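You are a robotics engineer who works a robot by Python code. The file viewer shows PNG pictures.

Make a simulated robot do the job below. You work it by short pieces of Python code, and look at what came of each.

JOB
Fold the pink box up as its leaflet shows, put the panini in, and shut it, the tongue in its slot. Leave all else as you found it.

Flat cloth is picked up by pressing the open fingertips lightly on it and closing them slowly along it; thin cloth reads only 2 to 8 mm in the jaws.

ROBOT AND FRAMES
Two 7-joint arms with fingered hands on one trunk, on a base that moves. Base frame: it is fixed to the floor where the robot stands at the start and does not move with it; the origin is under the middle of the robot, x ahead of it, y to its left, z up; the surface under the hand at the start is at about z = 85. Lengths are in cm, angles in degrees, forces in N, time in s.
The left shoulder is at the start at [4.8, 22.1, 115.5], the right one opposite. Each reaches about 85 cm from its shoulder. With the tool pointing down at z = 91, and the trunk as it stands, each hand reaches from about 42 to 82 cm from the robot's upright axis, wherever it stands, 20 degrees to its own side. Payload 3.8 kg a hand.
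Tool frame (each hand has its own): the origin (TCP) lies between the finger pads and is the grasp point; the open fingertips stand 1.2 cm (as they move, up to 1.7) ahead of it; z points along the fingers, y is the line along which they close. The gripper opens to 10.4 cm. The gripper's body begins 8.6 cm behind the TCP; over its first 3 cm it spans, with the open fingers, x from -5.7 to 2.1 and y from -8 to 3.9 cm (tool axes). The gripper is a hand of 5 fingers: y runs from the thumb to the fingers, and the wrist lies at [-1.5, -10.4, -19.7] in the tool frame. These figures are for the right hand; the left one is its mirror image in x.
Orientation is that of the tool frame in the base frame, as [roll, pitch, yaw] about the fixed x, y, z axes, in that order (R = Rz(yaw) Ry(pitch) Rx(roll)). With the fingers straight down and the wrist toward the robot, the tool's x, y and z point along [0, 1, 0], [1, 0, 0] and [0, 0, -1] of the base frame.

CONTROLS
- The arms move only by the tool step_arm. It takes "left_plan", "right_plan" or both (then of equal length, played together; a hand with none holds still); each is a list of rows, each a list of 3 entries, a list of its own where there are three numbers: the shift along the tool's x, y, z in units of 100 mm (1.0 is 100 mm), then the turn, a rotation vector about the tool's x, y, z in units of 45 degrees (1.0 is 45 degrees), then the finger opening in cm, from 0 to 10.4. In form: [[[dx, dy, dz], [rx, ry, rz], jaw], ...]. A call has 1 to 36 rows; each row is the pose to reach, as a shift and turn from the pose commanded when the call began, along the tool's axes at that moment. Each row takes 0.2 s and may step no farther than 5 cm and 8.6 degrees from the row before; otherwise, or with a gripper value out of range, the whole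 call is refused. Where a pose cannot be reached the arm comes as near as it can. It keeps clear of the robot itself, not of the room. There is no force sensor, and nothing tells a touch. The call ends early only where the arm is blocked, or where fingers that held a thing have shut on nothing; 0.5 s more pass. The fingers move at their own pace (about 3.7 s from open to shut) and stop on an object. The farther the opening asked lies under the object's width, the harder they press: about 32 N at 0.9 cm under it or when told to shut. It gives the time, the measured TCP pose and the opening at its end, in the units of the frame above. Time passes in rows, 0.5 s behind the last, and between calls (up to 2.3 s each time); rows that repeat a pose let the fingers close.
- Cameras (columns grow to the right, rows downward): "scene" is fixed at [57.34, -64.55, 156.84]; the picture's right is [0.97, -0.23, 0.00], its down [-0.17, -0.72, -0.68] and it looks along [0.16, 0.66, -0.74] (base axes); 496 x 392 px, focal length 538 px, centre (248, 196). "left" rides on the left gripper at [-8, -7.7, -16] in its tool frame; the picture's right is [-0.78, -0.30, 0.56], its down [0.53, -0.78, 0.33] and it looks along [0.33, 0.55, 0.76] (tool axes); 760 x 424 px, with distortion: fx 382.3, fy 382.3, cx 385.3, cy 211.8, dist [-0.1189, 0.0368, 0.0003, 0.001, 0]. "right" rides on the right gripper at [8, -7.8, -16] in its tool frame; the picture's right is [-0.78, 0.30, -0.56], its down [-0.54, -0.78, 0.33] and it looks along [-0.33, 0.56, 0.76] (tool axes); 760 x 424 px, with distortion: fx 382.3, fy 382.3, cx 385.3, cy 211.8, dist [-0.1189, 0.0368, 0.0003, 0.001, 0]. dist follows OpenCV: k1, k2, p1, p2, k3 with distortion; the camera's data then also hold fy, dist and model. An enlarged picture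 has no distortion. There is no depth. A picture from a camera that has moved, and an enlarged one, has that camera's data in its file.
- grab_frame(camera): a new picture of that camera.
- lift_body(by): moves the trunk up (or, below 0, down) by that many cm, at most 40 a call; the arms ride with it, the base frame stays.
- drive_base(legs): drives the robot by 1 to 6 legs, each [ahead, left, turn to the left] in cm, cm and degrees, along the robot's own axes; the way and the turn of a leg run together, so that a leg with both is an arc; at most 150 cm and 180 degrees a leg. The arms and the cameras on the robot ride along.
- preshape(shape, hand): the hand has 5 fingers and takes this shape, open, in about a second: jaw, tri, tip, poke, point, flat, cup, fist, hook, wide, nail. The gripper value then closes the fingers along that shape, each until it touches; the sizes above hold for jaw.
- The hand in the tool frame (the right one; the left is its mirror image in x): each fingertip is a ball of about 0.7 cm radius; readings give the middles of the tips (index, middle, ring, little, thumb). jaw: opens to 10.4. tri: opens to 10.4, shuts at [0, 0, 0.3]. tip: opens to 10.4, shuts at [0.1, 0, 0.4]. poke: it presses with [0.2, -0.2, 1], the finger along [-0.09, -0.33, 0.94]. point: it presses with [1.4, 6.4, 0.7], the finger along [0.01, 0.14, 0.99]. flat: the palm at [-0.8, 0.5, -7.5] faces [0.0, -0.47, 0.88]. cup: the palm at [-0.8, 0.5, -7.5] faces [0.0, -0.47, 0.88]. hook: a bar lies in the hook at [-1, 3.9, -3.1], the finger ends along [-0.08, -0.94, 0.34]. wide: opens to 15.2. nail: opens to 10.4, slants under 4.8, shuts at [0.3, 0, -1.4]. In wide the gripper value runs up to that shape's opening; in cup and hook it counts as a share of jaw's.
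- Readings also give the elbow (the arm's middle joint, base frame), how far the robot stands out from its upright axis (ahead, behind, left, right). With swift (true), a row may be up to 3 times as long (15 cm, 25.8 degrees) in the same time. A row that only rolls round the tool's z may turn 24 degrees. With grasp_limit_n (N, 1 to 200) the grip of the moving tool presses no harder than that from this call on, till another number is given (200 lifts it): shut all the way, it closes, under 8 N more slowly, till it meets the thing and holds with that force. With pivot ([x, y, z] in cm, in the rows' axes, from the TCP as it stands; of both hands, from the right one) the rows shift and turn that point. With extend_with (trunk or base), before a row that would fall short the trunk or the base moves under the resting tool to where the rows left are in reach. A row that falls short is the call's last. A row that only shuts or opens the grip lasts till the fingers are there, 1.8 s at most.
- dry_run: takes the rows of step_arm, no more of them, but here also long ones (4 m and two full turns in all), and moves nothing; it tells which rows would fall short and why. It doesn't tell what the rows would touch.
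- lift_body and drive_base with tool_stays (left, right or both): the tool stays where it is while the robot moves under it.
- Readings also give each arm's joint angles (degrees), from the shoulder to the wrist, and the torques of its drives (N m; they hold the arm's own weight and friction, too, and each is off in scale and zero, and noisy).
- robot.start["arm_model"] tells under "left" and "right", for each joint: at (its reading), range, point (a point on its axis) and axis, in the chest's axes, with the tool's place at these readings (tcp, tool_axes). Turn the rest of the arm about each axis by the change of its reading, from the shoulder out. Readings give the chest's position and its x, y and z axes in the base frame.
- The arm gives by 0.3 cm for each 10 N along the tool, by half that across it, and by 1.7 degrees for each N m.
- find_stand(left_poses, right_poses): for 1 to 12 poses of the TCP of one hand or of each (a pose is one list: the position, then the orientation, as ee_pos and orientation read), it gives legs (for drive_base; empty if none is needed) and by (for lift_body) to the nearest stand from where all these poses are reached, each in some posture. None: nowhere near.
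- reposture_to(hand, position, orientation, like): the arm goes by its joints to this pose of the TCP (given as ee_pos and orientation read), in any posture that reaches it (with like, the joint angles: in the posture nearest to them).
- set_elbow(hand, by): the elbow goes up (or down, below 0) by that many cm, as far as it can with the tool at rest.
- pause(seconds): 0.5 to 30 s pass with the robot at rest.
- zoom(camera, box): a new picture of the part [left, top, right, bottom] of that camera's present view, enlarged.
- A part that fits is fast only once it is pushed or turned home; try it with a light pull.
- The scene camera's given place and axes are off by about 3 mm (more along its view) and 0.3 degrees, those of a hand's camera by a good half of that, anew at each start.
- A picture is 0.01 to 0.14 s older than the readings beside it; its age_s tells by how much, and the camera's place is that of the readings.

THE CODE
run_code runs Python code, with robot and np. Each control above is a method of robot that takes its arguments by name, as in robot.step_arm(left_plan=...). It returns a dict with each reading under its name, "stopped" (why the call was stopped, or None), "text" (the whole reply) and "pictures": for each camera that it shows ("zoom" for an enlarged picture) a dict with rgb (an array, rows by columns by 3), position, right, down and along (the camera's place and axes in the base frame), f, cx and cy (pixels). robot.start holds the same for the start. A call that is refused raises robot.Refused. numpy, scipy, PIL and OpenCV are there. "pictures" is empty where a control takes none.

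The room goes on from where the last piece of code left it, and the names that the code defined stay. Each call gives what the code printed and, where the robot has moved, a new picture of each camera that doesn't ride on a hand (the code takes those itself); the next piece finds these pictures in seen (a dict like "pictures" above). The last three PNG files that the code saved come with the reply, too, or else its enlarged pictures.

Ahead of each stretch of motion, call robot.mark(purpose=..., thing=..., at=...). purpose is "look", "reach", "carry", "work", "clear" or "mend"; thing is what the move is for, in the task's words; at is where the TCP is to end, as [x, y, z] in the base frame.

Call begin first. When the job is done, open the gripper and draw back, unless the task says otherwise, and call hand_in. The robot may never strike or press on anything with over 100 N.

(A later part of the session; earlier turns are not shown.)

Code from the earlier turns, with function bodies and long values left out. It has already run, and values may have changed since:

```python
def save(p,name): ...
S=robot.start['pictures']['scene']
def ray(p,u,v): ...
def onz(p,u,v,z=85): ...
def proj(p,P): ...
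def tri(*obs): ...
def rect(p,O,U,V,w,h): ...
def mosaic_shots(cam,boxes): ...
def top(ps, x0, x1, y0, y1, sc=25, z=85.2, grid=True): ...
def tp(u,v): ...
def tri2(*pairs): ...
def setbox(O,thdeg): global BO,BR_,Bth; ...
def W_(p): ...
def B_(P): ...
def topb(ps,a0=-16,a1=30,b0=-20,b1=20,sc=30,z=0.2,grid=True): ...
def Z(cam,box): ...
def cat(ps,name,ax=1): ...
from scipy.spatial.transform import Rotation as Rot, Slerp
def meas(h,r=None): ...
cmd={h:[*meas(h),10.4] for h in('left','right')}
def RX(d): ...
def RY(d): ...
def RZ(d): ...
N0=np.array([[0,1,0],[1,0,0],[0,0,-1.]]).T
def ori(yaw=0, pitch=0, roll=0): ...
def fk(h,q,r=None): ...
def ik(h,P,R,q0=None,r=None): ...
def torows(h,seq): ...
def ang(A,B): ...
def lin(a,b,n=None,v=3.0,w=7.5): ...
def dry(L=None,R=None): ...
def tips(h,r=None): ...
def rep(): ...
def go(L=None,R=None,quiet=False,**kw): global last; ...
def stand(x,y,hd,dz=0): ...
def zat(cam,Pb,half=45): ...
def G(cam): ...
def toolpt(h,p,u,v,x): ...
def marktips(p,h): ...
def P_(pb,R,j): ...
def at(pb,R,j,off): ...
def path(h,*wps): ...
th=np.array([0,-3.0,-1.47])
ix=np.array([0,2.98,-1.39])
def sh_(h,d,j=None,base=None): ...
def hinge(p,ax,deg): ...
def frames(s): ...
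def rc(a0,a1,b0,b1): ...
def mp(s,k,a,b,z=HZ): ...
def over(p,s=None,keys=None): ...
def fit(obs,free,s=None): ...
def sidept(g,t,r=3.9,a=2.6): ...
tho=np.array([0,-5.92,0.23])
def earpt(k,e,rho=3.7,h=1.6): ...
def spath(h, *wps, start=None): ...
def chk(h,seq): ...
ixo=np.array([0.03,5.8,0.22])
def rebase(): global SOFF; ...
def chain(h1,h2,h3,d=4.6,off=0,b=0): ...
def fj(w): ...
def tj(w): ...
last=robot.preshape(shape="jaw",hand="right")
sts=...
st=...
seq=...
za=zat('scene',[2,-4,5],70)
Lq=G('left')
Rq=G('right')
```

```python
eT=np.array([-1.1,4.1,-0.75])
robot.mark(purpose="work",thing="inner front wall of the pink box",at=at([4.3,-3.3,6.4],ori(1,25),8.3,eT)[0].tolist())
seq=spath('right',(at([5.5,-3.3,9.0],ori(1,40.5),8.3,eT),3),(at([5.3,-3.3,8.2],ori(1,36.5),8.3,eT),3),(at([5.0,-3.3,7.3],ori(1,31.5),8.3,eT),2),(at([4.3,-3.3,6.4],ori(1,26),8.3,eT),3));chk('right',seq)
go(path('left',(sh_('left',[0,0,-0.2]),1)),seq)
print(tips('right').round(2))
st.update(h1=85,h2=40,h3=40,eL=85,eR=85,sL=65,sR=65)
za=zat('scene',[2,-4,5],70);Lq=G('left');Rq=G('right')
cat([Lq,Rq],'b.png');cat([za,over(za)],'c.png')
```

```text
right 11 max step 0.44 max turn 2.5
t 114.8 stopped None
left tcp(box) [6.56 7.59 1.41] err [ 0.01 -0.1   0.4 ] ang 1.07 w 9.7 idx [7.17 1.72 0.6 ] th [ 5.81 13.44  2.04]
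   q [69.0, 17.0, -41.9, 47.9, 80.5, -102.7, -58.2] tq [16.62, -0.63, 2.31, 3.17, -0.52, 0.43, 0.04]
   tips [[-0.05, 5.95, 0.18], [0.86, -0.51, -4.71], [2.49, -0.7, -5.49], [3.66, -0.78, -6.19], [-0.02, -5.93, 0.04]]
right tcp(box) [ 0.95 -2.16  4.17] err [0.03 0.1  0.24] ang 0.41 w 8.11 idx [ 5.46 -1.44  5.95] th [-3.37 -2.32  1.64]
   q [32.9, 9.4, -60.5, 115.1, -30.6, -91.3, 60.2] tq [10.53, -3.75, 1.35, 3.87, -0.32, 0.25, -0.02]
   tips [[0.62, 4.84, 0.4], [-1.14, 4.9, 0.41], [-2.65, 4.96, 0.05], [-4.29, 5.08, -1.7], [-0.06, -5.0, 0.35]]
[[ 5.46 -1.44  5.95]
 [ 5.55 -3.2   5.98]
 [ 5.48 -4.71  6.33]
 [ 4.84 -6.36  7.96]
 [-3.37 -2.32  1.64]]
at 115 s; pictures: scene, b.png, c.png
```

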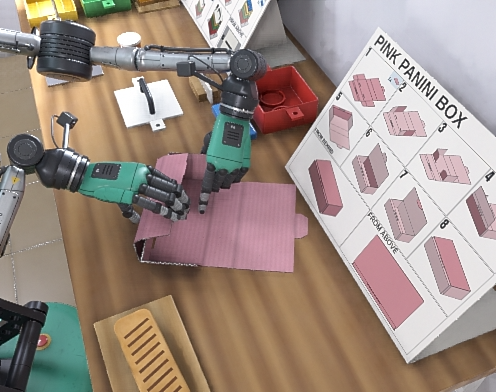

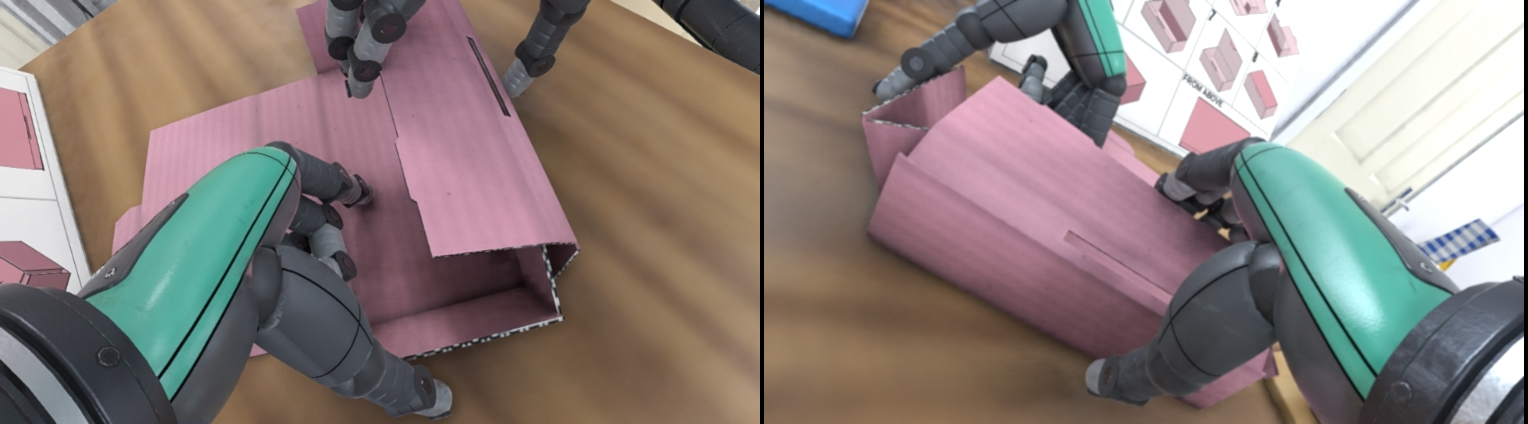

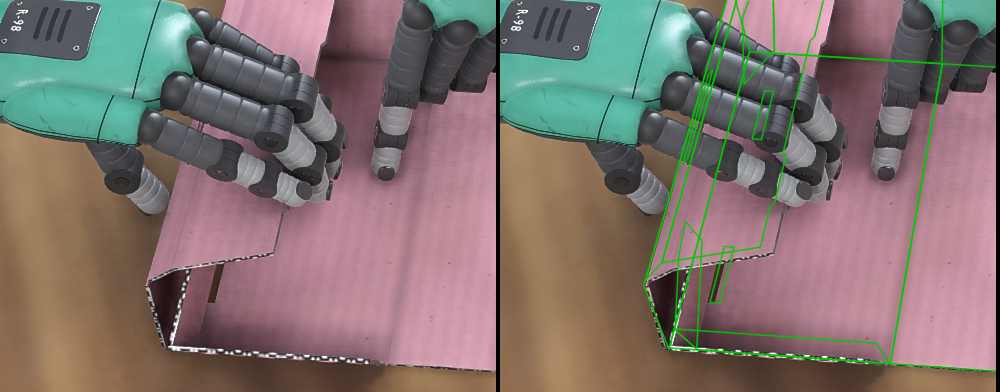

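```python
st=fit([(za,(274,253),'h3',-12.35,-9.1),(za,(148,286),'h1',-6.1,-9.7),(za,(175,270),'h2',-7.75,-9.4),(za,(167,348),'h1',-1.33,-9.7),(za,(171,348),'sR',0,-14.52),(za,(377,361),'sR',8.92,-14.52),
 (Lq,(433,256),'h3',-12.35,9.1),(Lq,(578,249),'h1',-6.1,9.7),(Lq,(561,319),'sL',0,14.52),(Lq,(151,131),'h5',23.65,-9.72),(Lq,(297,10),'sR',8.92,-14.52),
 (Rq,(899-764,155),'h1',-6.1,9.7),(Rq,(864-764,116),'sL',0,14.52),(Rq,(869-764,230),'h1',-1.33,9.7),(Rq,(1000-764,76),'h3',-12.35,9.1),(Rq,(1199-764,406),'h1',-1.33,-9.7),(Rq,(964-764,66),'sL',8.92,14.52)],['da','db','dth','h1','h2','h3','sL','sR'],dict(st,eR=85,eL=85))
zl=zat('left',[0.5,8.5,4],120);zb=zat('scene',[1,-8,4],42)
cat([zb,over(zb)],'a.png');cat([zl,over(zl)],'b.png')
```

```text
{'da': 0.19, 'db': -0.19, 'dth': 0.03, 'h1': 88.59, 'h2': 53.69, 'h3': 21.17, 'sL': 61.04, 'sR': 56.91} [-0.11  0.03 -0.05  0.11 -0.04  0.05 -0.07  0.19 -0.11 -0.02 -0.23  0.04
 -0.02  0.18  0.09  0.24  0.14  0.17 -0.23  0.18 -0.34 -0.02  0.11 -0.04
  0.09 -0.13 -0.04  0.13  0.07 -0.03  0.09  0.23  0.14 -0.13]
at 117 s; pictures: a.png, b.png
```

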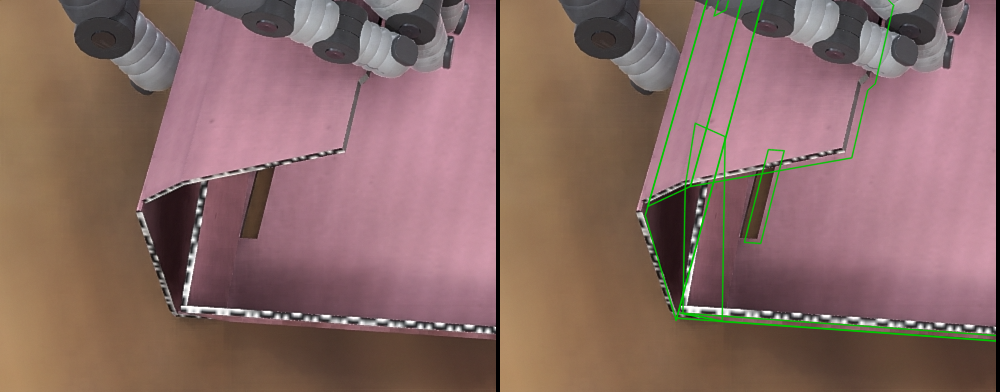

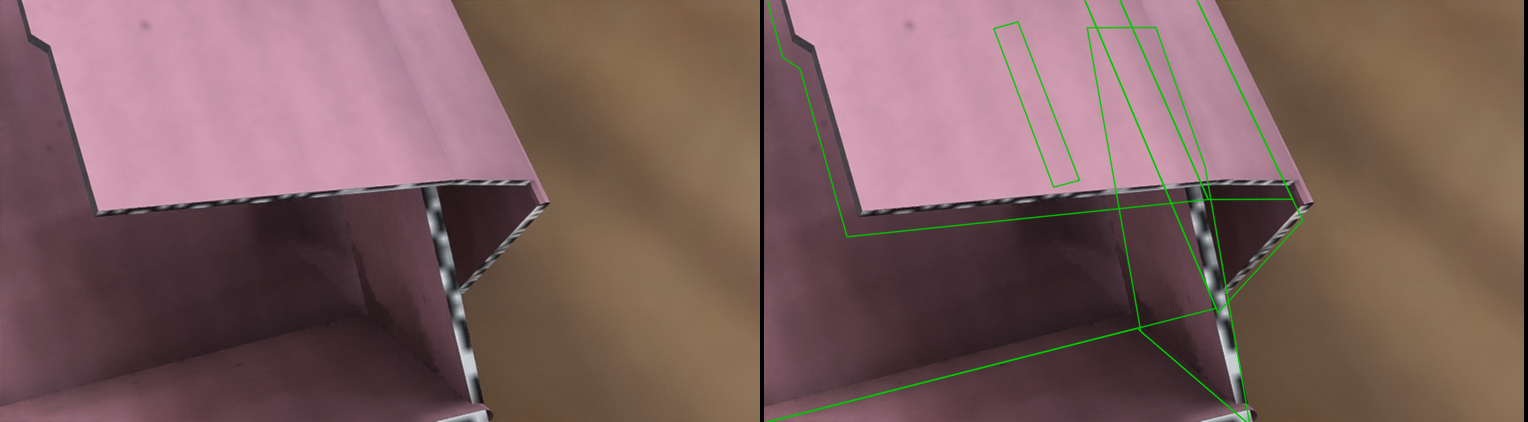

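```python
def pinch(T,F,b=-2.2,yaw=0.5):
    T=np.array(T,float);F=np.array(F,float);d=F-T;w=np.linalg.norm(d)-1.48;p=np.degrees(np.arctan2(d[1],d[0]))+1
    return at([T[0],b,T[1]],ori(yaw,p),w,tj(w))
seq=spath('right',(pinch((-2.5,1.65),(5.7,4.9)),3),(pinch((-2.2,1.75),(5.5,3.7)),2),(pinch((-2.15,1.8),(4.75,2.35)),3),(pinch((-2.1,1.8),(3.3,1.75)),4),(pinch((-2.1,1.85),(1.9,1.85)),4));chk('right',seq)
robot.mark(purpose="work",thing="inner front wall of the pink box",at=seq[-1][0].tolist())
go(None,seq,grasp_limit_n=12)
print(tips('right').round(2))
st.update(h1=88,h2=56,h3=110,eL=87,eR=87,sL=62,sR=60)
za=zat('scene',[2,-4,4],70);Lq=G('left');Rq=G('right')
cat([Lq,Rq],'b.png');cat([za,over(za)],'c.png')
```

```text
right 16 max step 0.3 max turn 3.7
t 121.1 stopped None
left tcp(box) [6.78 7.61 1.42] err [ 0.23 -0.08  0.41] ang 1.21 w 9.7 idx [7.48 1.59 0.65] th [ 5.99 13.45  2.04]
   q [69.0, 17.0, -41.9, 48.0, 80.4, -102.5, -58.0] tq [16.13, -0.64, 2.33, 3.81, -0.27, 0.0, 0.01]
   tips [[-0.03, 6.1, 0.12], [0.86, -0.51, -4.71], [2.49, -0.7, -5.49], [3.66, -0.78, -6.19], [-0.02, -5.93, 0.04]]
right tcp(box) [-0.09 -2.09  2.1 ] err [-0.02  0.09 -0.04] ang 0.43 w 3.29 idx [ 2.06 -1.62  1.84] th [-2.04 -2.22  1.93]
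   q [34.7, 0.0, -47.5, 107.9, -10.3, -103.5, 49.4] tq [17.53, -4.57, 2.15, 4.39, -0.97, 1.68, 0.15]
   tips [[0.45, 2.15, 0.28], [-1.03, 1.98, 0.31], [-2.73, 2.15, -0.2], [-4.25, 4.19, -1.2], [-0.11, -1.95, 0.15]]
[[ 2.06 -1.62  1.84]
 [ 1.9  -3.1   1.82]
 [ 2.09 -4.8   2.34]
 [ 4.13 -6.29  3.37]
 [-2.04 -2.22  1.93]]
at 121 s; pictures: scene, b.png, c.png
```

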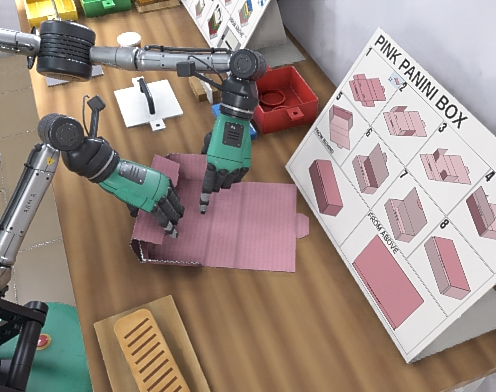

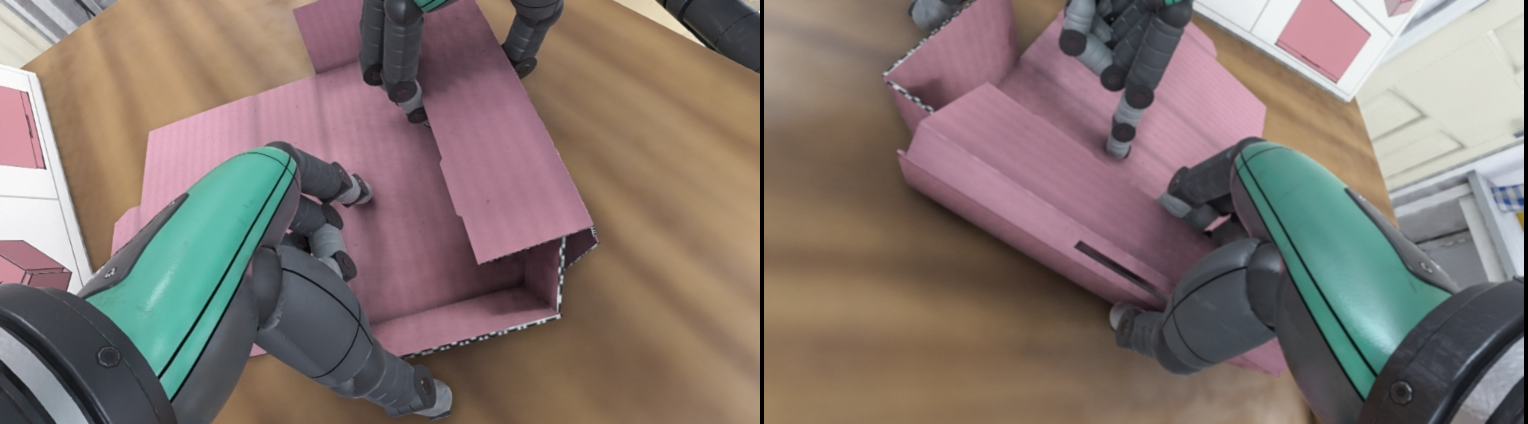

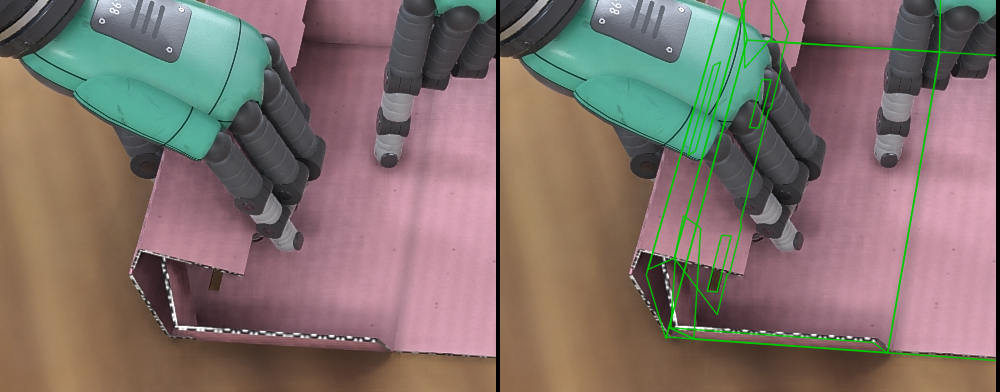

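```python
st=fit([(za,(243,275),'h3',-12.35,-9.1),(za,(131,274),'h1',-6.1,-9.7),(za,(139,250),'h2',-7.75,-9.4),(za,(172,337),'h1',-1.33,-9.7),(za,(177,328),'sR',0,-14.52),(za,(379,340),'sR',8.92,-14.52),
 (Lq,(477,263),'h3',-12.35,9.1),(Lq,(598,242),'h1',-6.1,9.7),(Lq,(591,227),'h2',-7.75,9.4),(Lq,(560,317),'sL',0,14.52),(Lq,(150,132),'h5',23.65,-9.72),(Lq,(294,10),'sR',8.92,-14.52),
 (Rq,(898-764,151),'h1',-6.1,9.7),(Rq,(884-764,76),'sL',0,14.52),(Rq,(906-764,181),'h1',-1.33,9.7),(Rq,(986-764,82),'h3',-12.35,9.1),(Rq,(921-764,122),'h2',-7.75,9.4)],['da','db','dth','h1','h2','h3','sL','sR'],dict(st,eR=75,eL=75))
print(chain(st['h1'],st['h2'],st['h3']),chain(st['h1'],st['h2'],st['h3'],0))
zl=zat('left',[0.5,8.5,4],120);zb=zat('scene',[1,-8,4],42);zl2=zat('left',[1.5,-1,3],100)
cat([zb,over(zb)],'a.png');cat([over(zl),zl2],'b.png')
```

```text
{'da': 0.33, 'db': -0.25, 'dth': 0.33, 'h1': 77.51, 'h2': 33.83, 'h3': 91.23, 'sL': 62.16, 'sR': 60.87} [-0.03  0.03 -0.01  0.1   0.05  0.01 -0.13  0.11 -0.15 -0.04 -0.09  0.03
  0.13  0.2   0.19  0.24  0.21  0.13  0.21  0.09 -0.15  0.06 -0.19 -0.1
  0.11 -0.05  0.16 -0.02  0.22  0.06  0.16 -0.04  0.11 -0.08]
[ 2.81648423 -0.23567872  4.54844915] [-1.43113733 -0.26014353  6.31398379]
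at 124 s; pictures: a.png, b.png
```

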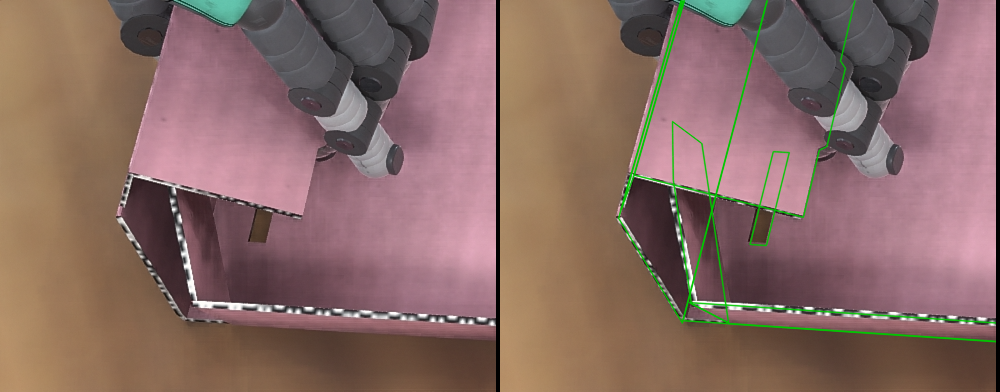

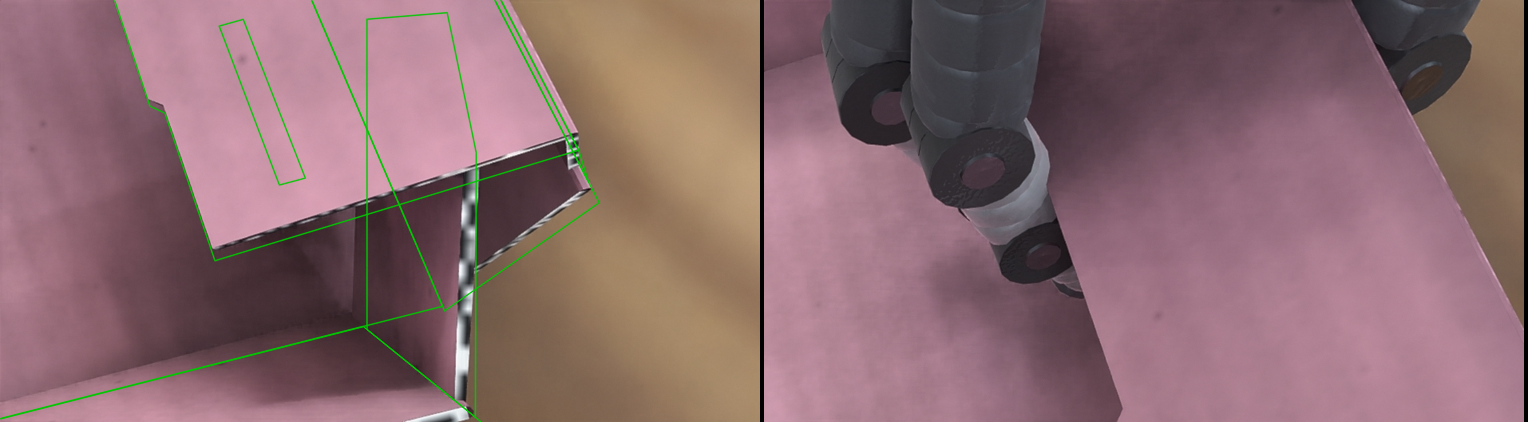

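```python
rebase()
tgt=chain(st['h1'],st['h2'],st['h3'],d=3.3,off=0.9,b=5.1);print(tgt)
def two(h,T,I,w,offT,offI,roll=0):
    d=np.array(I,float)-np.array(T,float);yaw=np.degrees(np.arctan2(d[1],d[0]));p=np.degrees(np.arctan2(d[2],np.hypot(d[0],d[1])))
    R=BR_@RZ(yaw)@RY(-p)@RX(roll)@N0
    v=np.array(offI,float)-np.array(offT,float);v/=np.linalg.norm(v);ax=np.cross(v,[0,1,0])
    R=R@Rot.from_rotvec(ax/np.linalg.norm(ax)*np.arcsin(np.linalg.norm(ax))).as_matrix()
    return at(T,R,w,offT)
A=two('left',[2.2,13.2,3.1],[2.2,8.1,6.4],4.5,th,ix,-3);Bp=two('left',[1.7,10.6,3.2],[1.7,5.25,5.95],4.5,th,ix,-3);C=two('left',[1.7,10.55,3.15],[1.7,5.1,5.7],4.5,th,ix,-3)
Lp=spath('left',(at([6.3,14.2,3.0],ori(-80,14,-15),8.5,[0,-5,-0.3]),4),(A,7),(Bp,4),(C,2));chk('left',Lp)
for p in Lp[:11]: p[2]=4.5
q=last['left_joint angles']
for i,p in enumerate(Lp):
    s=min(1,(i+1)/11);T=tho*(1-s)+th*s;I=ixo*(1-s)+ix*s
    q,e,el=ik('left',p[0],p[1],q);print(i,B_(p[0]+p[1]@T).round(1),B_(p[0]+p[1]@I).round(1),q,e,el)
```

```text
[1.63152146 5.1        5.87847477]
left 17 max step 1.24 max turn 5.79
0 [ 5.9 13.9  2.2] [7.7 2.9 1.7] [  68.   19.  -39.   50.   83. -101.  -59.] 0.0 [ 45.  25. 103.]
1 [ 6.2 14.1  2.7] [8.2 3.6 3.3] [  65.   21.  -36.   53.   86. -100.  -60.] 0.0 [ 44.  26. 103.]
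2 [ 6.4 14.1  3.1] [8.5 4.3 4.5] [ 63.  23. -33.  56.  88. -98. -60.] 0.0 [ 44.  27. 102.]
3 [ 6.4 14.1  3.1] [8.6 5.  5.3] [ 59.  25. -29.  58.  91. -95. -62.] 0.0 [ 43.  28. 101.]
4 [ 6.3 14.1  3.1] [8.1 5.6 5.6] [ 58.  25. -27.  59.  93. -96. -65.] 0.0 [ 42.  29. 100.]
5 [ 5.8 14.1  3. ] [7.3 6.1 5.9] [ 55.  26. -25.  61.  95. -96. -67.] 0.0 [ 42.  29. 100.]
6 [ 5.1 14.   3. ] [6.2 6.6 6. ] [ 53.  27. -23.  63.  97. -96. -69.] 0.0 [41. 30. 99.]
7 [ 4.2 13.9  3. ] [5.  7.1 6.2] [ 50.  28. -21.  66.  99. -96. -72.] 0.0 [40. 31. 98.]
8 [ 3.4 13.7  3. ] [3.9 7.5 6.3] [ 47.  29. -19.  68. 101. -96. -74.] 0.0 [39. 31. 97.]
9 [ 2.7 13.5  3. ] [2.9 7.9 6.3] [ 45.  29. -18.  70. 103. -97. -77.] 0.0 [38. 32. 96.]
10 [ 2.2 13.2  3.1] [2.2 8.2 6.3] [ 43.  29. -17.  70. 105. -97. -79.] 0.0 [38. 32. 96.]
11 [ 1.9 12.7  3.1] [1.9 7.6 6.3] [ 42.  29. -17.  72. 104. -96. -78.] 0.0 [38. 32. 96.]
12 [ 1.7 11.9  3.2] [1.7 6.7 6.2] [ 42.  29. -18.  75. 103. -95. -77.] 0.0 [38. 32. 96.]
13 [ 1.7 11.   3.2] [1.7 5.8 6. ] [ 42.  29. -19.  76. 102. -94. -75.] 0.0 [38. 32. 96.]
14 [ 1.7 10.6  3.2] [1.7 5.3 5.9] [ 42.  29. -20.  77. 101. -94. -74.] 0.0 [38. 32. 96.]
15 [ 1.7 10.6  3.2] [1.7 5.2 5.8] [ 42.  29. -20.  78. 100. -93. -74.] 0.0 [38. 32. 96.]
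16 [ 1.7 10.6  3.2] [1.7 5.1 5.7] [ 42.  29. -21.  78.  99. -93. -73.] 0.0 [38. 32. 96.]
at 124 s; pictures: none, as the robot has not moved
```

```python
robot.mark(purpose="work",thing="left side wall and inner front wall of the pink box",at=Lp[-1][0].tolist())
go(Lp)
st.update(sL=87)
za=zat('scene',[2,0,4],90);Lq=G('left');Rq=G('right')
cat([Lq,Rq],'a.png');cat([over(Lq),over(Rq)],'b.png');cat([za,over(za)],'c.png')
```

```text
t 127.6 stopped None
left tcp(box) [1.75 7.33 3.66] err [0.13 0.12 0.52] ang 0.66 w 4.4 idx [1.72 5.36 6.32] th [ 1.79 10.67  3.66]
   q [42.8, 30.0, -21.1, 78.3, 100.7, -92.9, -73.1] tq [11.3, 3.08, 1.3, 4.0, -0.58, 0.02, -0.07]
   tips [[-0.11, 2.95, -1.5], [0.86, -0.51, -4.71], [2.49, -0.7, -5.49], [3.59, -0.76, -6.04], [-0.03, -2.99, -1.49]]
right tcp(box) [-0.26 -2.04  2.2 ] err [ 0.14 -0.11  0.06] ang 0.36 w 2.43 idx [ 1.83 -1.34  1.85] th [-2.09 -2.04  1.85]
   q [34.7, 0.0, -47.5, 107.8, -10.4, -103.2, 49.5] tq [15.83, -5.63, 1.19, 4.67, -0.41, 0.83, 0.05]
   tips [[0.69, 2.09, 0.37], [-1.05, 1.8, 0.33], [-2.71, 1.8, 0.02], [-4.29, 3.57, -1.33], [0.0, -1.83, 0.33]]
at 128 s; pictures: scene, a.png, b.png, c.png
```

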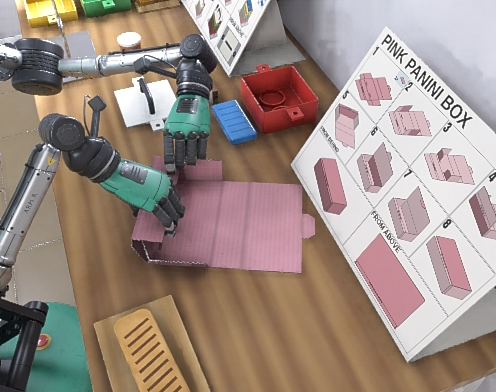

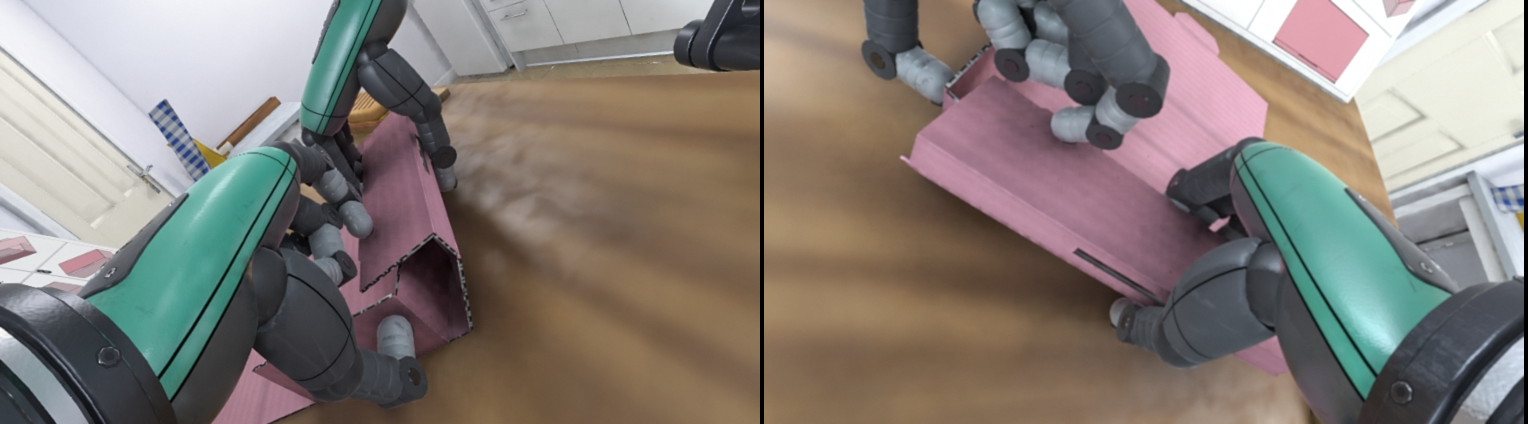

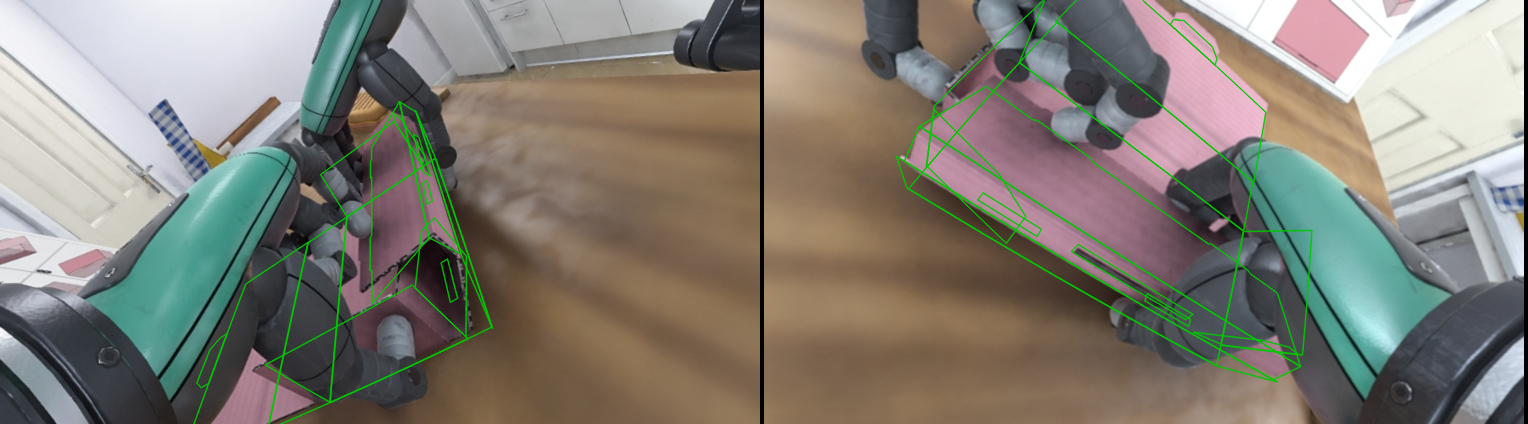

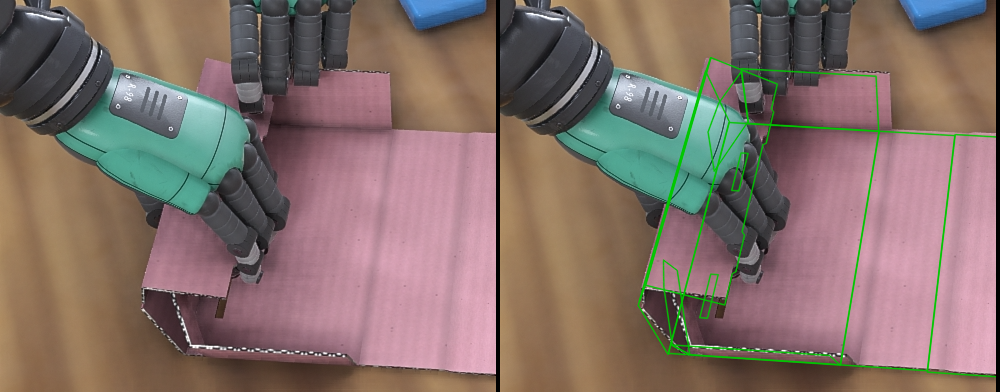

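```python
zc=Z('scene',[260,140,340,250]);zb=zat('scene',[1,-8,4],42);zl=zat('left',[0.5,9,3],120)
cat([zc,zb],'a.png');cat([zl],'b.png')
print(onz(S,292,164),onz(S,286,167))
st=fit([(za,(224,298),'h3',-12.35,-9.1),(za,(142,310),'h1',-6.1,-9.7),(za,(143,289),'h2',-7.75,-9.4),(za,(183,354),'h1',-1.33,-9.7),(za,(191,347),'sR',0,-14.52),(za,(347,356),'sR',8.92,-14.52),(za,(390,73),'sL',8.92,14.52),(za,(391,130),'base',8.92,9.62),
 (Lq,(361,290),'h3',-12.35,9.1),(Lq,(459,260),'h1',-6.1,9.7),(Lq,(433,235),'h2',-7.75,9.4),(Lq,(394,295),'sL',0,14.52),(Lq,(471,330),'h1',-1.33,9.7),
 (Rq,(901-764,156),'h1',-6.1,9.7),(Rq,(991-764,77),'h3',-12.35,9.1),(Rq,(917-764,132),'h2',-7.75,9.4),(Rq,(1268-764,104),'h5',23.65,-9.72)],['da','db','dth','h1','h2','h3','sL','sR'])
print(chain(st['h1'],st['h2'],st['h3']),chain(st['h1'],st['h2'],st['h3'],0))
```

```text
[82.62687082  6.03868361 85.        ] [81.27937726  5.51000999 85.        ]
{'da': 0.98, 'db': -0.11, 'dth': 0.37, 'h1': 68.33, 'h2': 27.39, 'h3': 95.48, 'sL': 84.06, 'sR': 61.37} [ 0.05 -0.    0.07 -0.03 -0.02 -0.07  0.09  0.17 -0.1  -0.02  0.04  0.02
 -0.01  0.11  0.04  0.14 -0.    0.12  0.06  0.07  0.08 -0.03  0.02  0.09
  0.18  0.21  0.06  0.04  0.08 -0.03  0.02  0.12 -0.19  0.14]
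[ 2.56544012 -0.09976153  5.3011916 ] [-1.9468595  -0.1289011   6.19466961]
at 128 s; pictures: a.png, b.png
```

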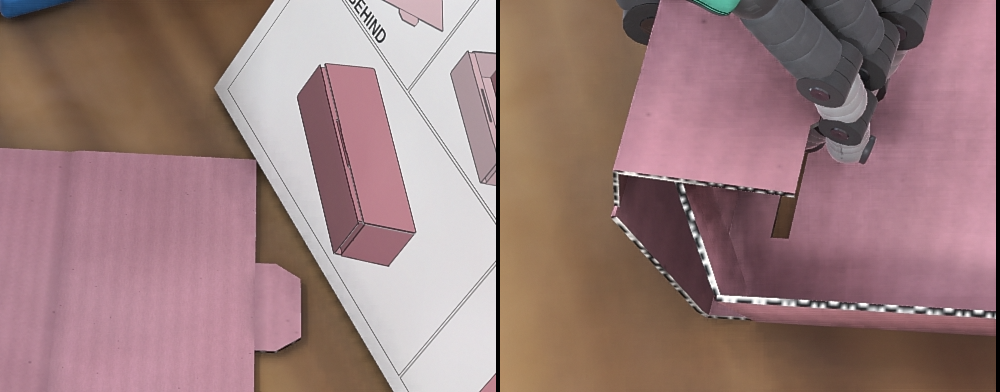

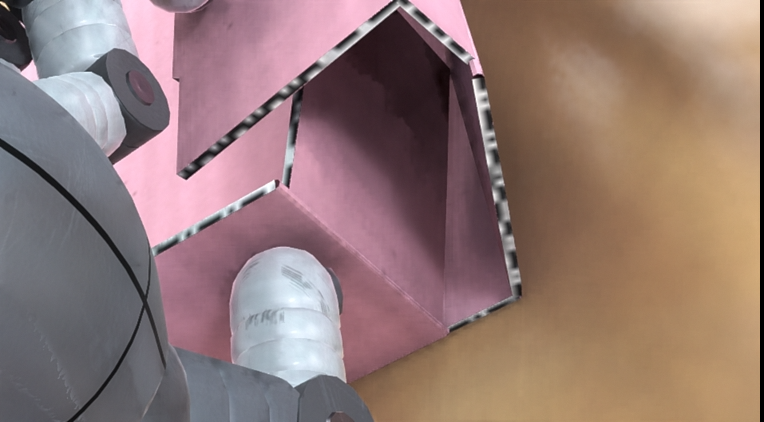

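```python
def ij(w): return np.array([0.6,w/2+0.7,0.37])
A=two('right',[3.2,-13.7,3.3],[3.0,-9.0,6.7],4.2,tj(4.2),ij(4.2),8)
A2=[A[0]+[0,0,2.6],A[1],4.2]
c0=list(cmd['right'])
Rp=[sh_('right',[0.7*(i+1)/8,0,0.1*i/8],j=8.2,base=c0) for i in range(9)]
Rp+=spath('right',(P_([0.8,-2.8,7.8],ori(6,6),8.2),3),(P_([2.0,-8,8.6],ori(48,20,4),4.2),6),(A2,6),(A,2),start=Rp[-1])
chk('right',Rp)
robot.mark(purpose="reach",thing="right side wall of the pink box",at=A[0].tolist())
go(path('left',(sh_('left',[0.25,-0.1,0.1]),6)),Rp)
print(tips('right').round(2))
za=zat('scene',[2,0,4],90);Lq=G('left');Rq=G('right')
cat([Lq,Rq],'a.png');cat([over(Lq),over(Rq)],'b.png');cat([za,over(za)],'c.png')
```

```text
right 26 max step 2.47 max turn 7.59
t 134.5 stopped None
left tcp(box) [1.9  7.08 3.63] err [ 0.02 -0.03  0.39] ang 0.5 w 4.5 idx [1.79 4.97 6.24] th [ 1.84 10.53  3.57]
   q [43.2, 29.7, -21.4, 77.8, 100.3, -92.8, -73.2] tq [13.43, 3.69, 3.52, 3.75, -0.03, 0.04, -0.14]
   tips [[-0.18, 3.05, -1.4], [0.86, -0.51, -4.71], [2.49, -0.7, -5.49], [3.59, -0.76, -6.04], [-0.12, -3.12, -1.47]]
right tcp(box) [  3.48 -11.42   5.32] err [0.03 0.1  0.13] ang 0.24 w 4.05 idx [ 3.05 -8.91  6.77] th [  3.26 -13.67   3.35]
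   q [37.2, 28.4, -23.5, 85.8, 105.7, -75.7, -60.6] tq [18.53, 1.74, 3.06, 3.89, 0.73, 0.54, -0.02]
   tips [[0.58, 2.85, 0.42], [-1.09, 2.77, 0.35], [-2.77, 2.91, 0.14], [-4.16, 3.12, -1.27], [-0.04, -2.99, 0.26]]
[[  3.05  -8.91   6.77]
 [  4.69  -8.94   6.48]
 [  6.39  -8.89   6.43]
 [  8.01  -9.5    7.42]
 [  3.26 -13.67   3.35]]
at 134 s; pictures: scene, a.png, b.png, c.png
```

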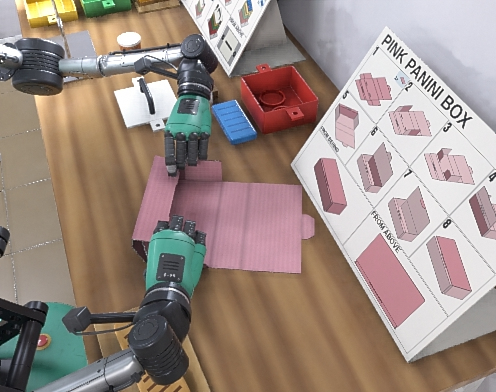

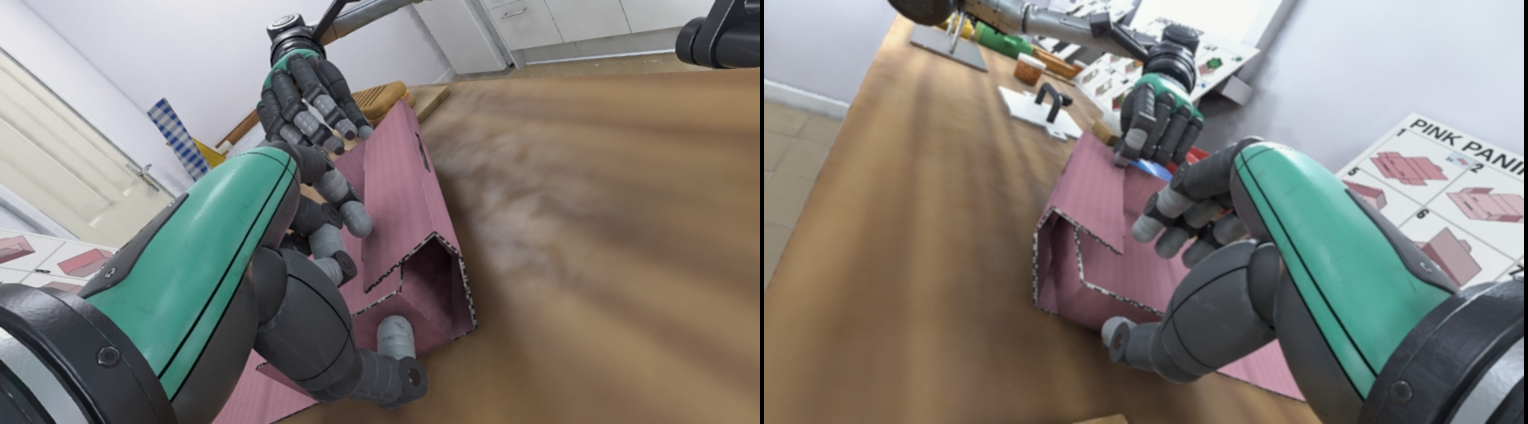

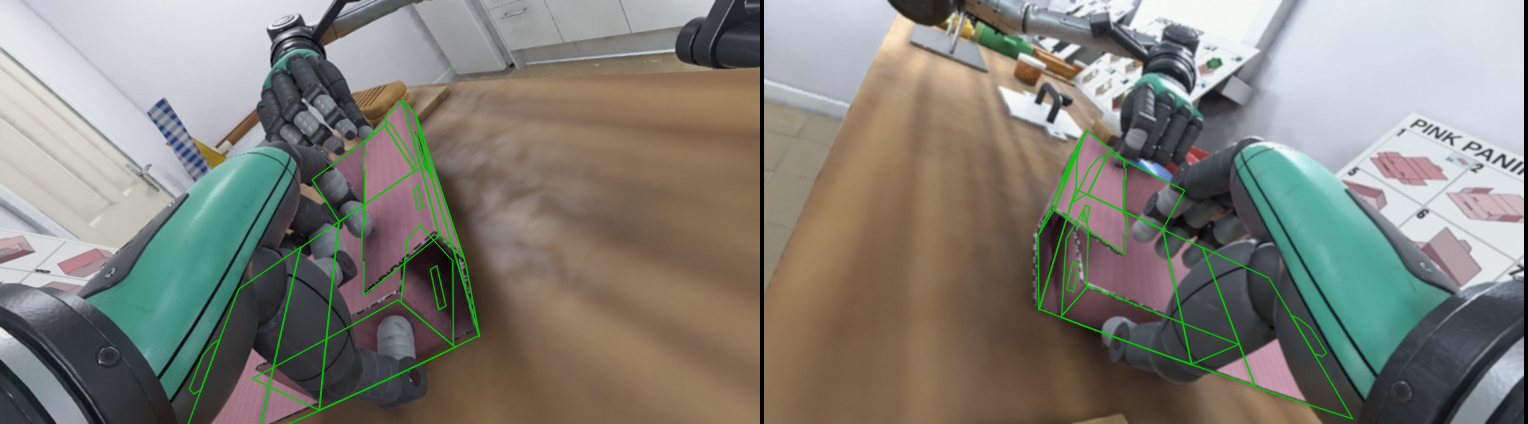

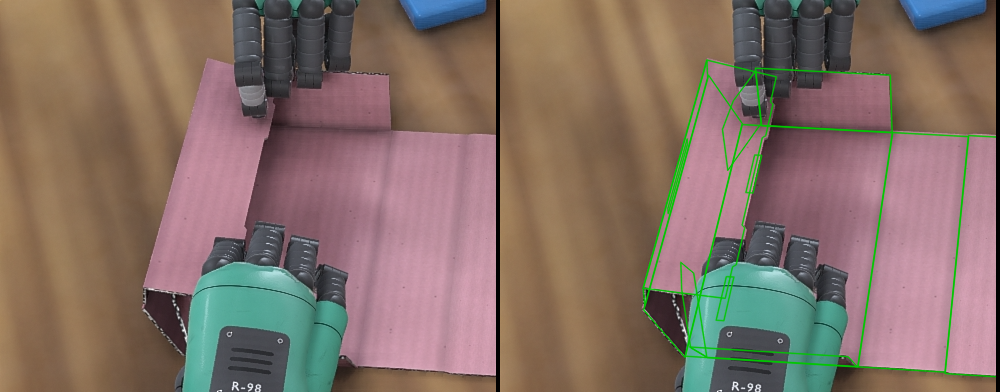

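```python
rebase()
def RR(T,I,roll=10,w=4.2): return two('right',T,I,w,tj(w),ij(w),roll)
def LL(T,I,roll=-3): return two('left',T,I,4.5,th,ix,roll)
Rp=spath('right',(RR([1.4,-12.6,3.6],[0.0,-8.2,7.0],10),3),(RR([1.1,-10.75,3.6],[-0.7,-6.1,6.7],11),4),(RR([1.1,-10.7,3.35],[-0.7,-6.0,6.1],11),2))
chk('right',Rp)
robot.mark(purpose="work",thing="right side wall and inner front wall of the pink box",at=Rp[-1][0].tolist())
go(path('left',(sh_('left',[0,0,0.1]),3)),Rp)
print(tips('right').round(2))
st.update(sR=85)
Lq=G('left');Rq=G('right')
cat([Lq,Rq],'a.png');cat([over(Lq),over(Rq)],'b.png')
```

```text
right 9 max step 0.65 max turn 5.62
t 137.5 stopped None
left tcp(box) [0.79 7.26 3.39] err [-0.15  0.05  0.05] ang 0.05 w 4.5 idx [0.74 5.22 5.97] th [ 0.77 10.71  3.36]
   q [42.9, 29.8, -21.5, 78.0, 100.1, -92.8, -73.2] tq [16.77, 3.94, 7.01, 6.36, 1.36, 0.4, 0.07]
   tips [[-0.12, 2.96, -1.43], [0.86, -0.51, -4.71], [2.49, -0.7, -5.49], [3.59, -0.76, -6.04], [-0.12, -3.12, -1.47]]
right tcp(box) [ 0.49 -8.42  4.94] err [-0.09 -0.08  0.  ] ang 0.25 w 4.22 idx [-0.79 -6.02  6.07] th [  1.07 -10.85   3.29]
   q [51.9, 20.0, -33.7, 70.8, 104.1, -92.9, -64.8] tq [19.53, 0.13, 2.55, 3.71, 0.65, 0.2, -0.08]
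   tips [[0.58, 2.85, 0.42], [-1.14, 2.8, 0.28], [-2.77, 2.91, 0.14], [-4.16, 3.12, -1.27], [-0.04, -2.99, 0.26]]
[[ -0.79  -6.02   6.07]
 [  0.83  -5.52   5.78]
 [  2.35  -4.91   5.59]
 [  4.07  -4.79   6.58]
 [  1.07 -10.85   3.29]]
at 138 s; pictures: scene, a.png, b.png
```

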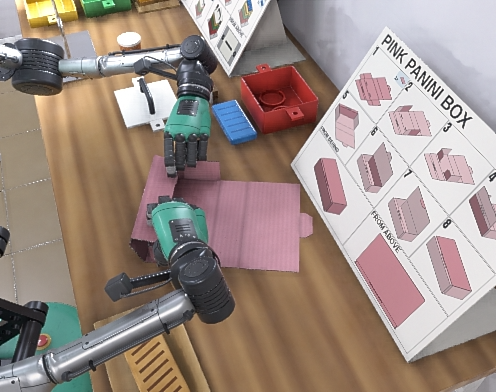

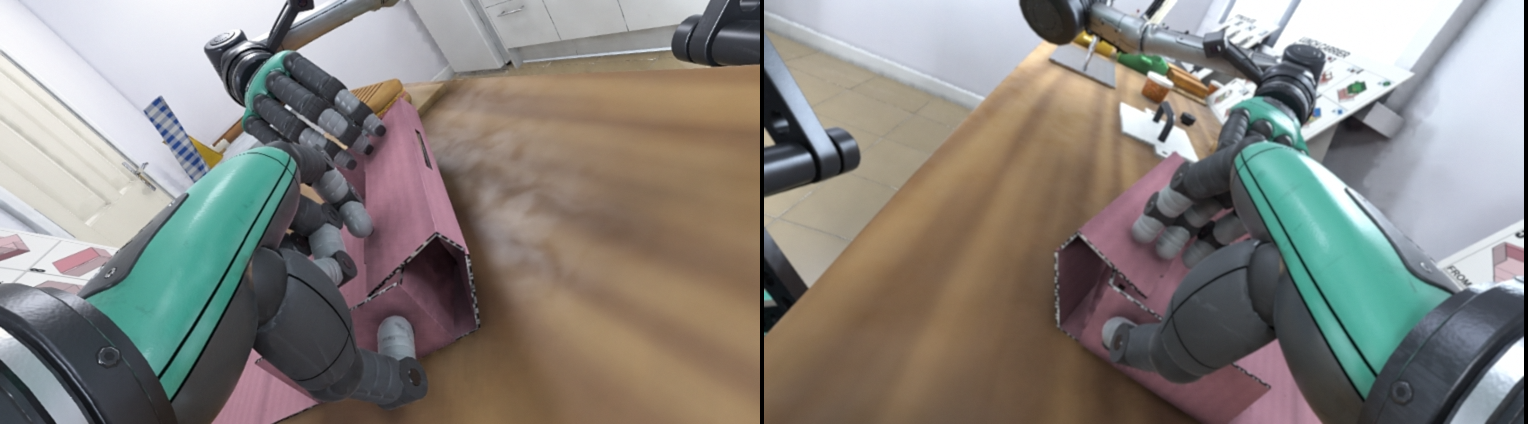

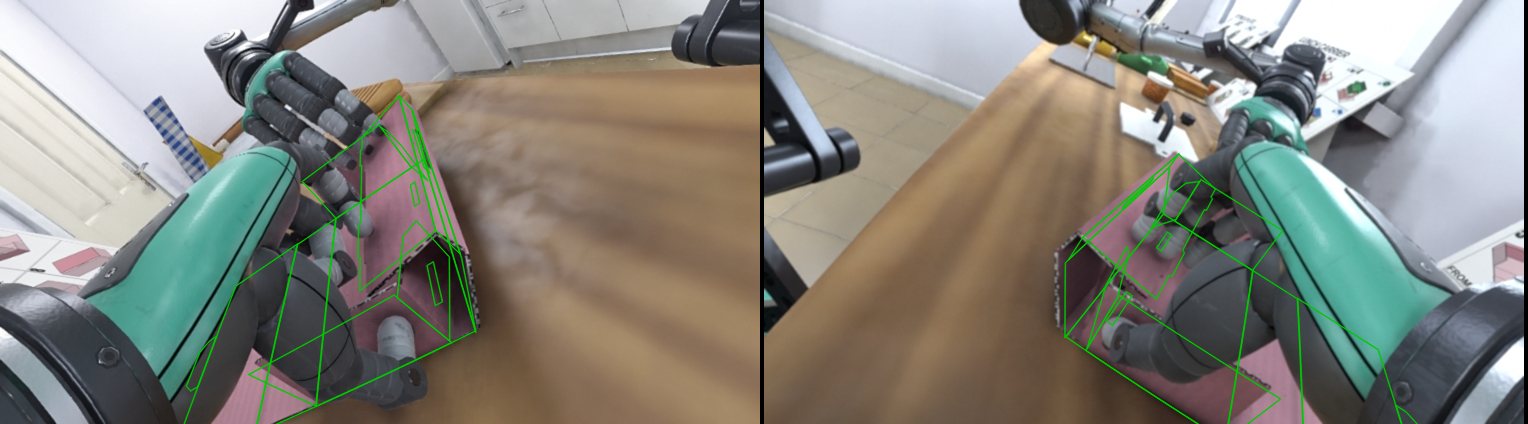

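```python
za=zat('scene',[8,0,2],120)
st=fit([(Lq,(471,255),'h1',-6.1,9.7),(Lq,(437,234),'h2',-7.75,9.4),(Lq,(398,282),'sL',0,14.52),(Lq,(478,326),'h1',-1.33,9.7),
 (Rq,(1056-764,252),'h1',-6.1,-9.7),(Rq,(1150-764,296),'h3',-12.35,-9.1),(Rq,(1078-764,234),'h2',-7.75,-9.4),(Rq,(1058-764,327),'h1',-1.33,-9.7),(Rq,(1110-764,285),'sR',0,-14.52),(Rq,(1269-764,387),'sR',8.92,-14.52),(Rq,(1176-764,153),'h2',-7.75,9.4),(seen['scene'],(299,183),'h5',23.65,9.72),(seen['scene'],(298.5,271.5),'h5',23.65,-9.72)],['da','db','dth','h1','h2','h3','sL','sR'])
print(chain(st['h1'],st['h2'],st['h3']),chain(st['h1'],st['h2'],st['h3'],0))
Rp=path('right',(RR([1.1,-10.5,3.3],[2.0,-5.5,5.85],8),9))
Lp=path('left',(LL([0.9,10.6,3.3],[3.0,5.7,6.0],-3),9))
chk('right',Rp);chk('left',Lp)
robot.mark(purpose="work",thing="inner front wall of the pink box",at=Rp[-1][0].tolist())
go(Lp,Rp)
print(tips('right').round(2))
Lq=G('left');Rq=G('right')
cat([Lq,Rq],'a.png')
```

```text
{'da': -0.51, 'db': 0.24, 'dth': -0.07, 'h1': 67.79, 'h2': 40.45, 'h3': 85.29, 'sL': 91.86, 'sR': 85.76} [ 0.14  0.03  0.17 -0.05  0.18 -0.01  0.38  0.26  0.1   0.1   0.03  0.03
  0.12 -0.01  0.06  0.12  0.09  0.02  0.11  0.05  0.05 -0.01  0.06  0.38
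 -0.08  0.15]
[1.34571282 0.23773282 5.02699125] [-3.1266226   0.24319681  6.10318178]
right 9 max step 0.15 max turn 3.64
left 9 max step 0.14 max turn 2.63
t 140.1 stopped None
left tcp(box) [2.21 7.5  3.4 ] err [ 0.06 -0.01  0.01] ang 0.25 w 4.4 idx [2.93 5.68 6.04] th [ 0.93 10.52  3.37]
   q [29.3, 34.4, -14.8, 94.6, 94.3, -71.7, -57.7] tq [14.21, 4.13, 7.43, 6.53, 1.24, 0.55, 0.01]
   tips [[-0.12, 2.96, -1.43], [0.86, -0.51, -4.71], [2.49, -0.7, -5.49], [3.59, -0.76, -6.04], [-0.07, -2.92, -1.49]]
right tcp(box) [ 1.59 -8.14  4.87] err [-0.28  0.02  0.05] ang 0.16 w 4.16 idx [ 1.64 -5.41  5.84] th [  0.82 -10.57   3.28]
   q [35.5, 32.1, -29.6, 100.3, 88.8, -61.3, -38.9] tq [16.65, 0.98, 3.29, 3.78, 0.53, 0.69, -0.06]
   tips [[0.68, 2.78, 0.46], [-1.1, 2.88, 0.36], [-2.77, 2.91, 0.14], [-4.16, 3.12, -1.27], [-0.04, -2.99, 0.26]]
[[  1.64  -5.41   5.84]
 [  3.39  -5.74   5.67]
 [  5.02  -6.17   5.59]
 [  6.48  -6.96   6.68]
 [  0.82 -10.57   3.28]]
at 140 s; pictures: scene, a.png
```

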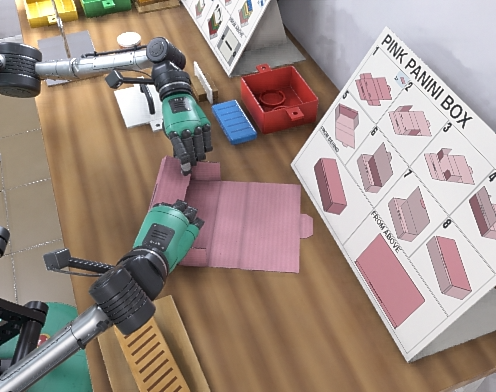

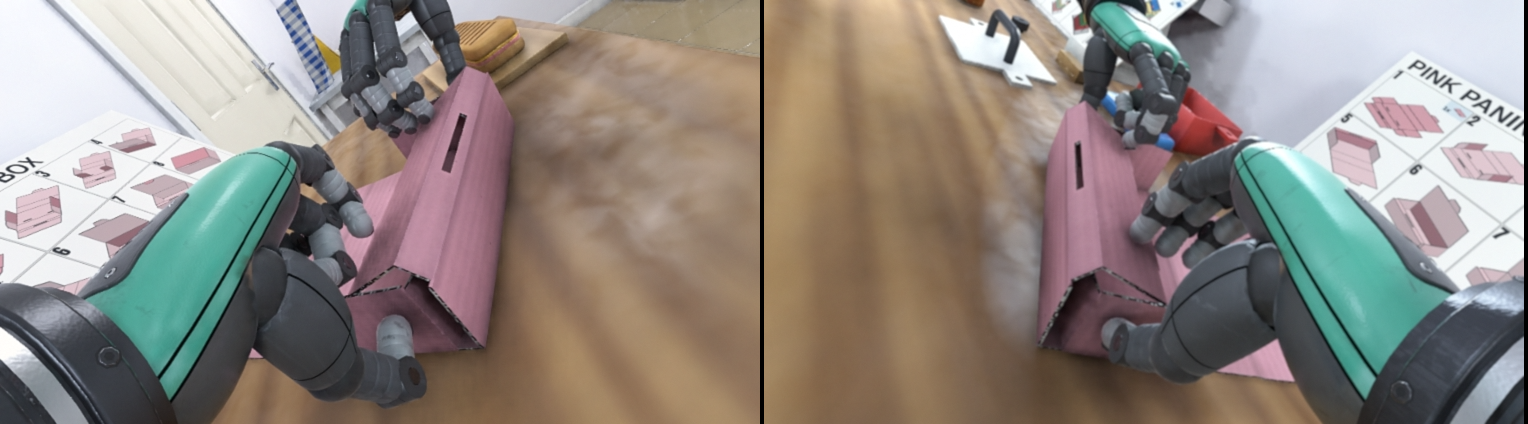

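```python
zl=zat('left',[0,9.5,3.3],110);zr=zat('right',[0,-9.5,3.3],110)
st=fit([(Lq,(430,284),'h1',-6.1,9.7),(Lq,(395,267),'h2',-7.75,9.4),(Lq,(482,346),'h1',-1.33,9.7),(Lq,(468,68),'h2',-7.75,-9.4),
 (Rq,(1075-764,280),'h1',-6.1,-9.7),(Rq,(1101-764,268),'h2',-7.75,-9.4),(Rq,(1041-764,346),'h1',-1.33,-9.7),(Rq,(1091-764,288),'sR',0,-14.52),(Rq,(1084-764,102),'h2',-7.75,9.4),(seen['scene'],(300,184),'h5',23.65,9.72),(seen['scene'],(299,272),'h5',23.65,-9.72)],['da','db','dth','h1','h2','sR'],dict(st,h1=90,h2=55,h3=60,eL=82,eR=82))
print(chain(st['h1'],st['h2'],st['h3']),chain(st['h1'],st['h2'],st['h3'],0))
cat([zl,zr],'a.png');cat([over(zl),over(zr)],'b.png')
```

```text
{'da': -0.41, 'db': 0.24, 'dth': -0.18, 'h1': 89.19, 'h2': 32.67, 'sR': 94.35} [ 0.19  0.41  0.13  0.12  0.39  0.47  0.09 -0.15 -0.06  0.41  0.16 -0.01
 -0.1   0.11  0.55 -0.07  0.17 -0.02 -0.01  0.24 -0.08  0.12]
[3.66106931 0.22721032 6.14163086] [-0.93648435  0.241654    6.290935  ]
at 140 s; pictures: a.png, b.png
```

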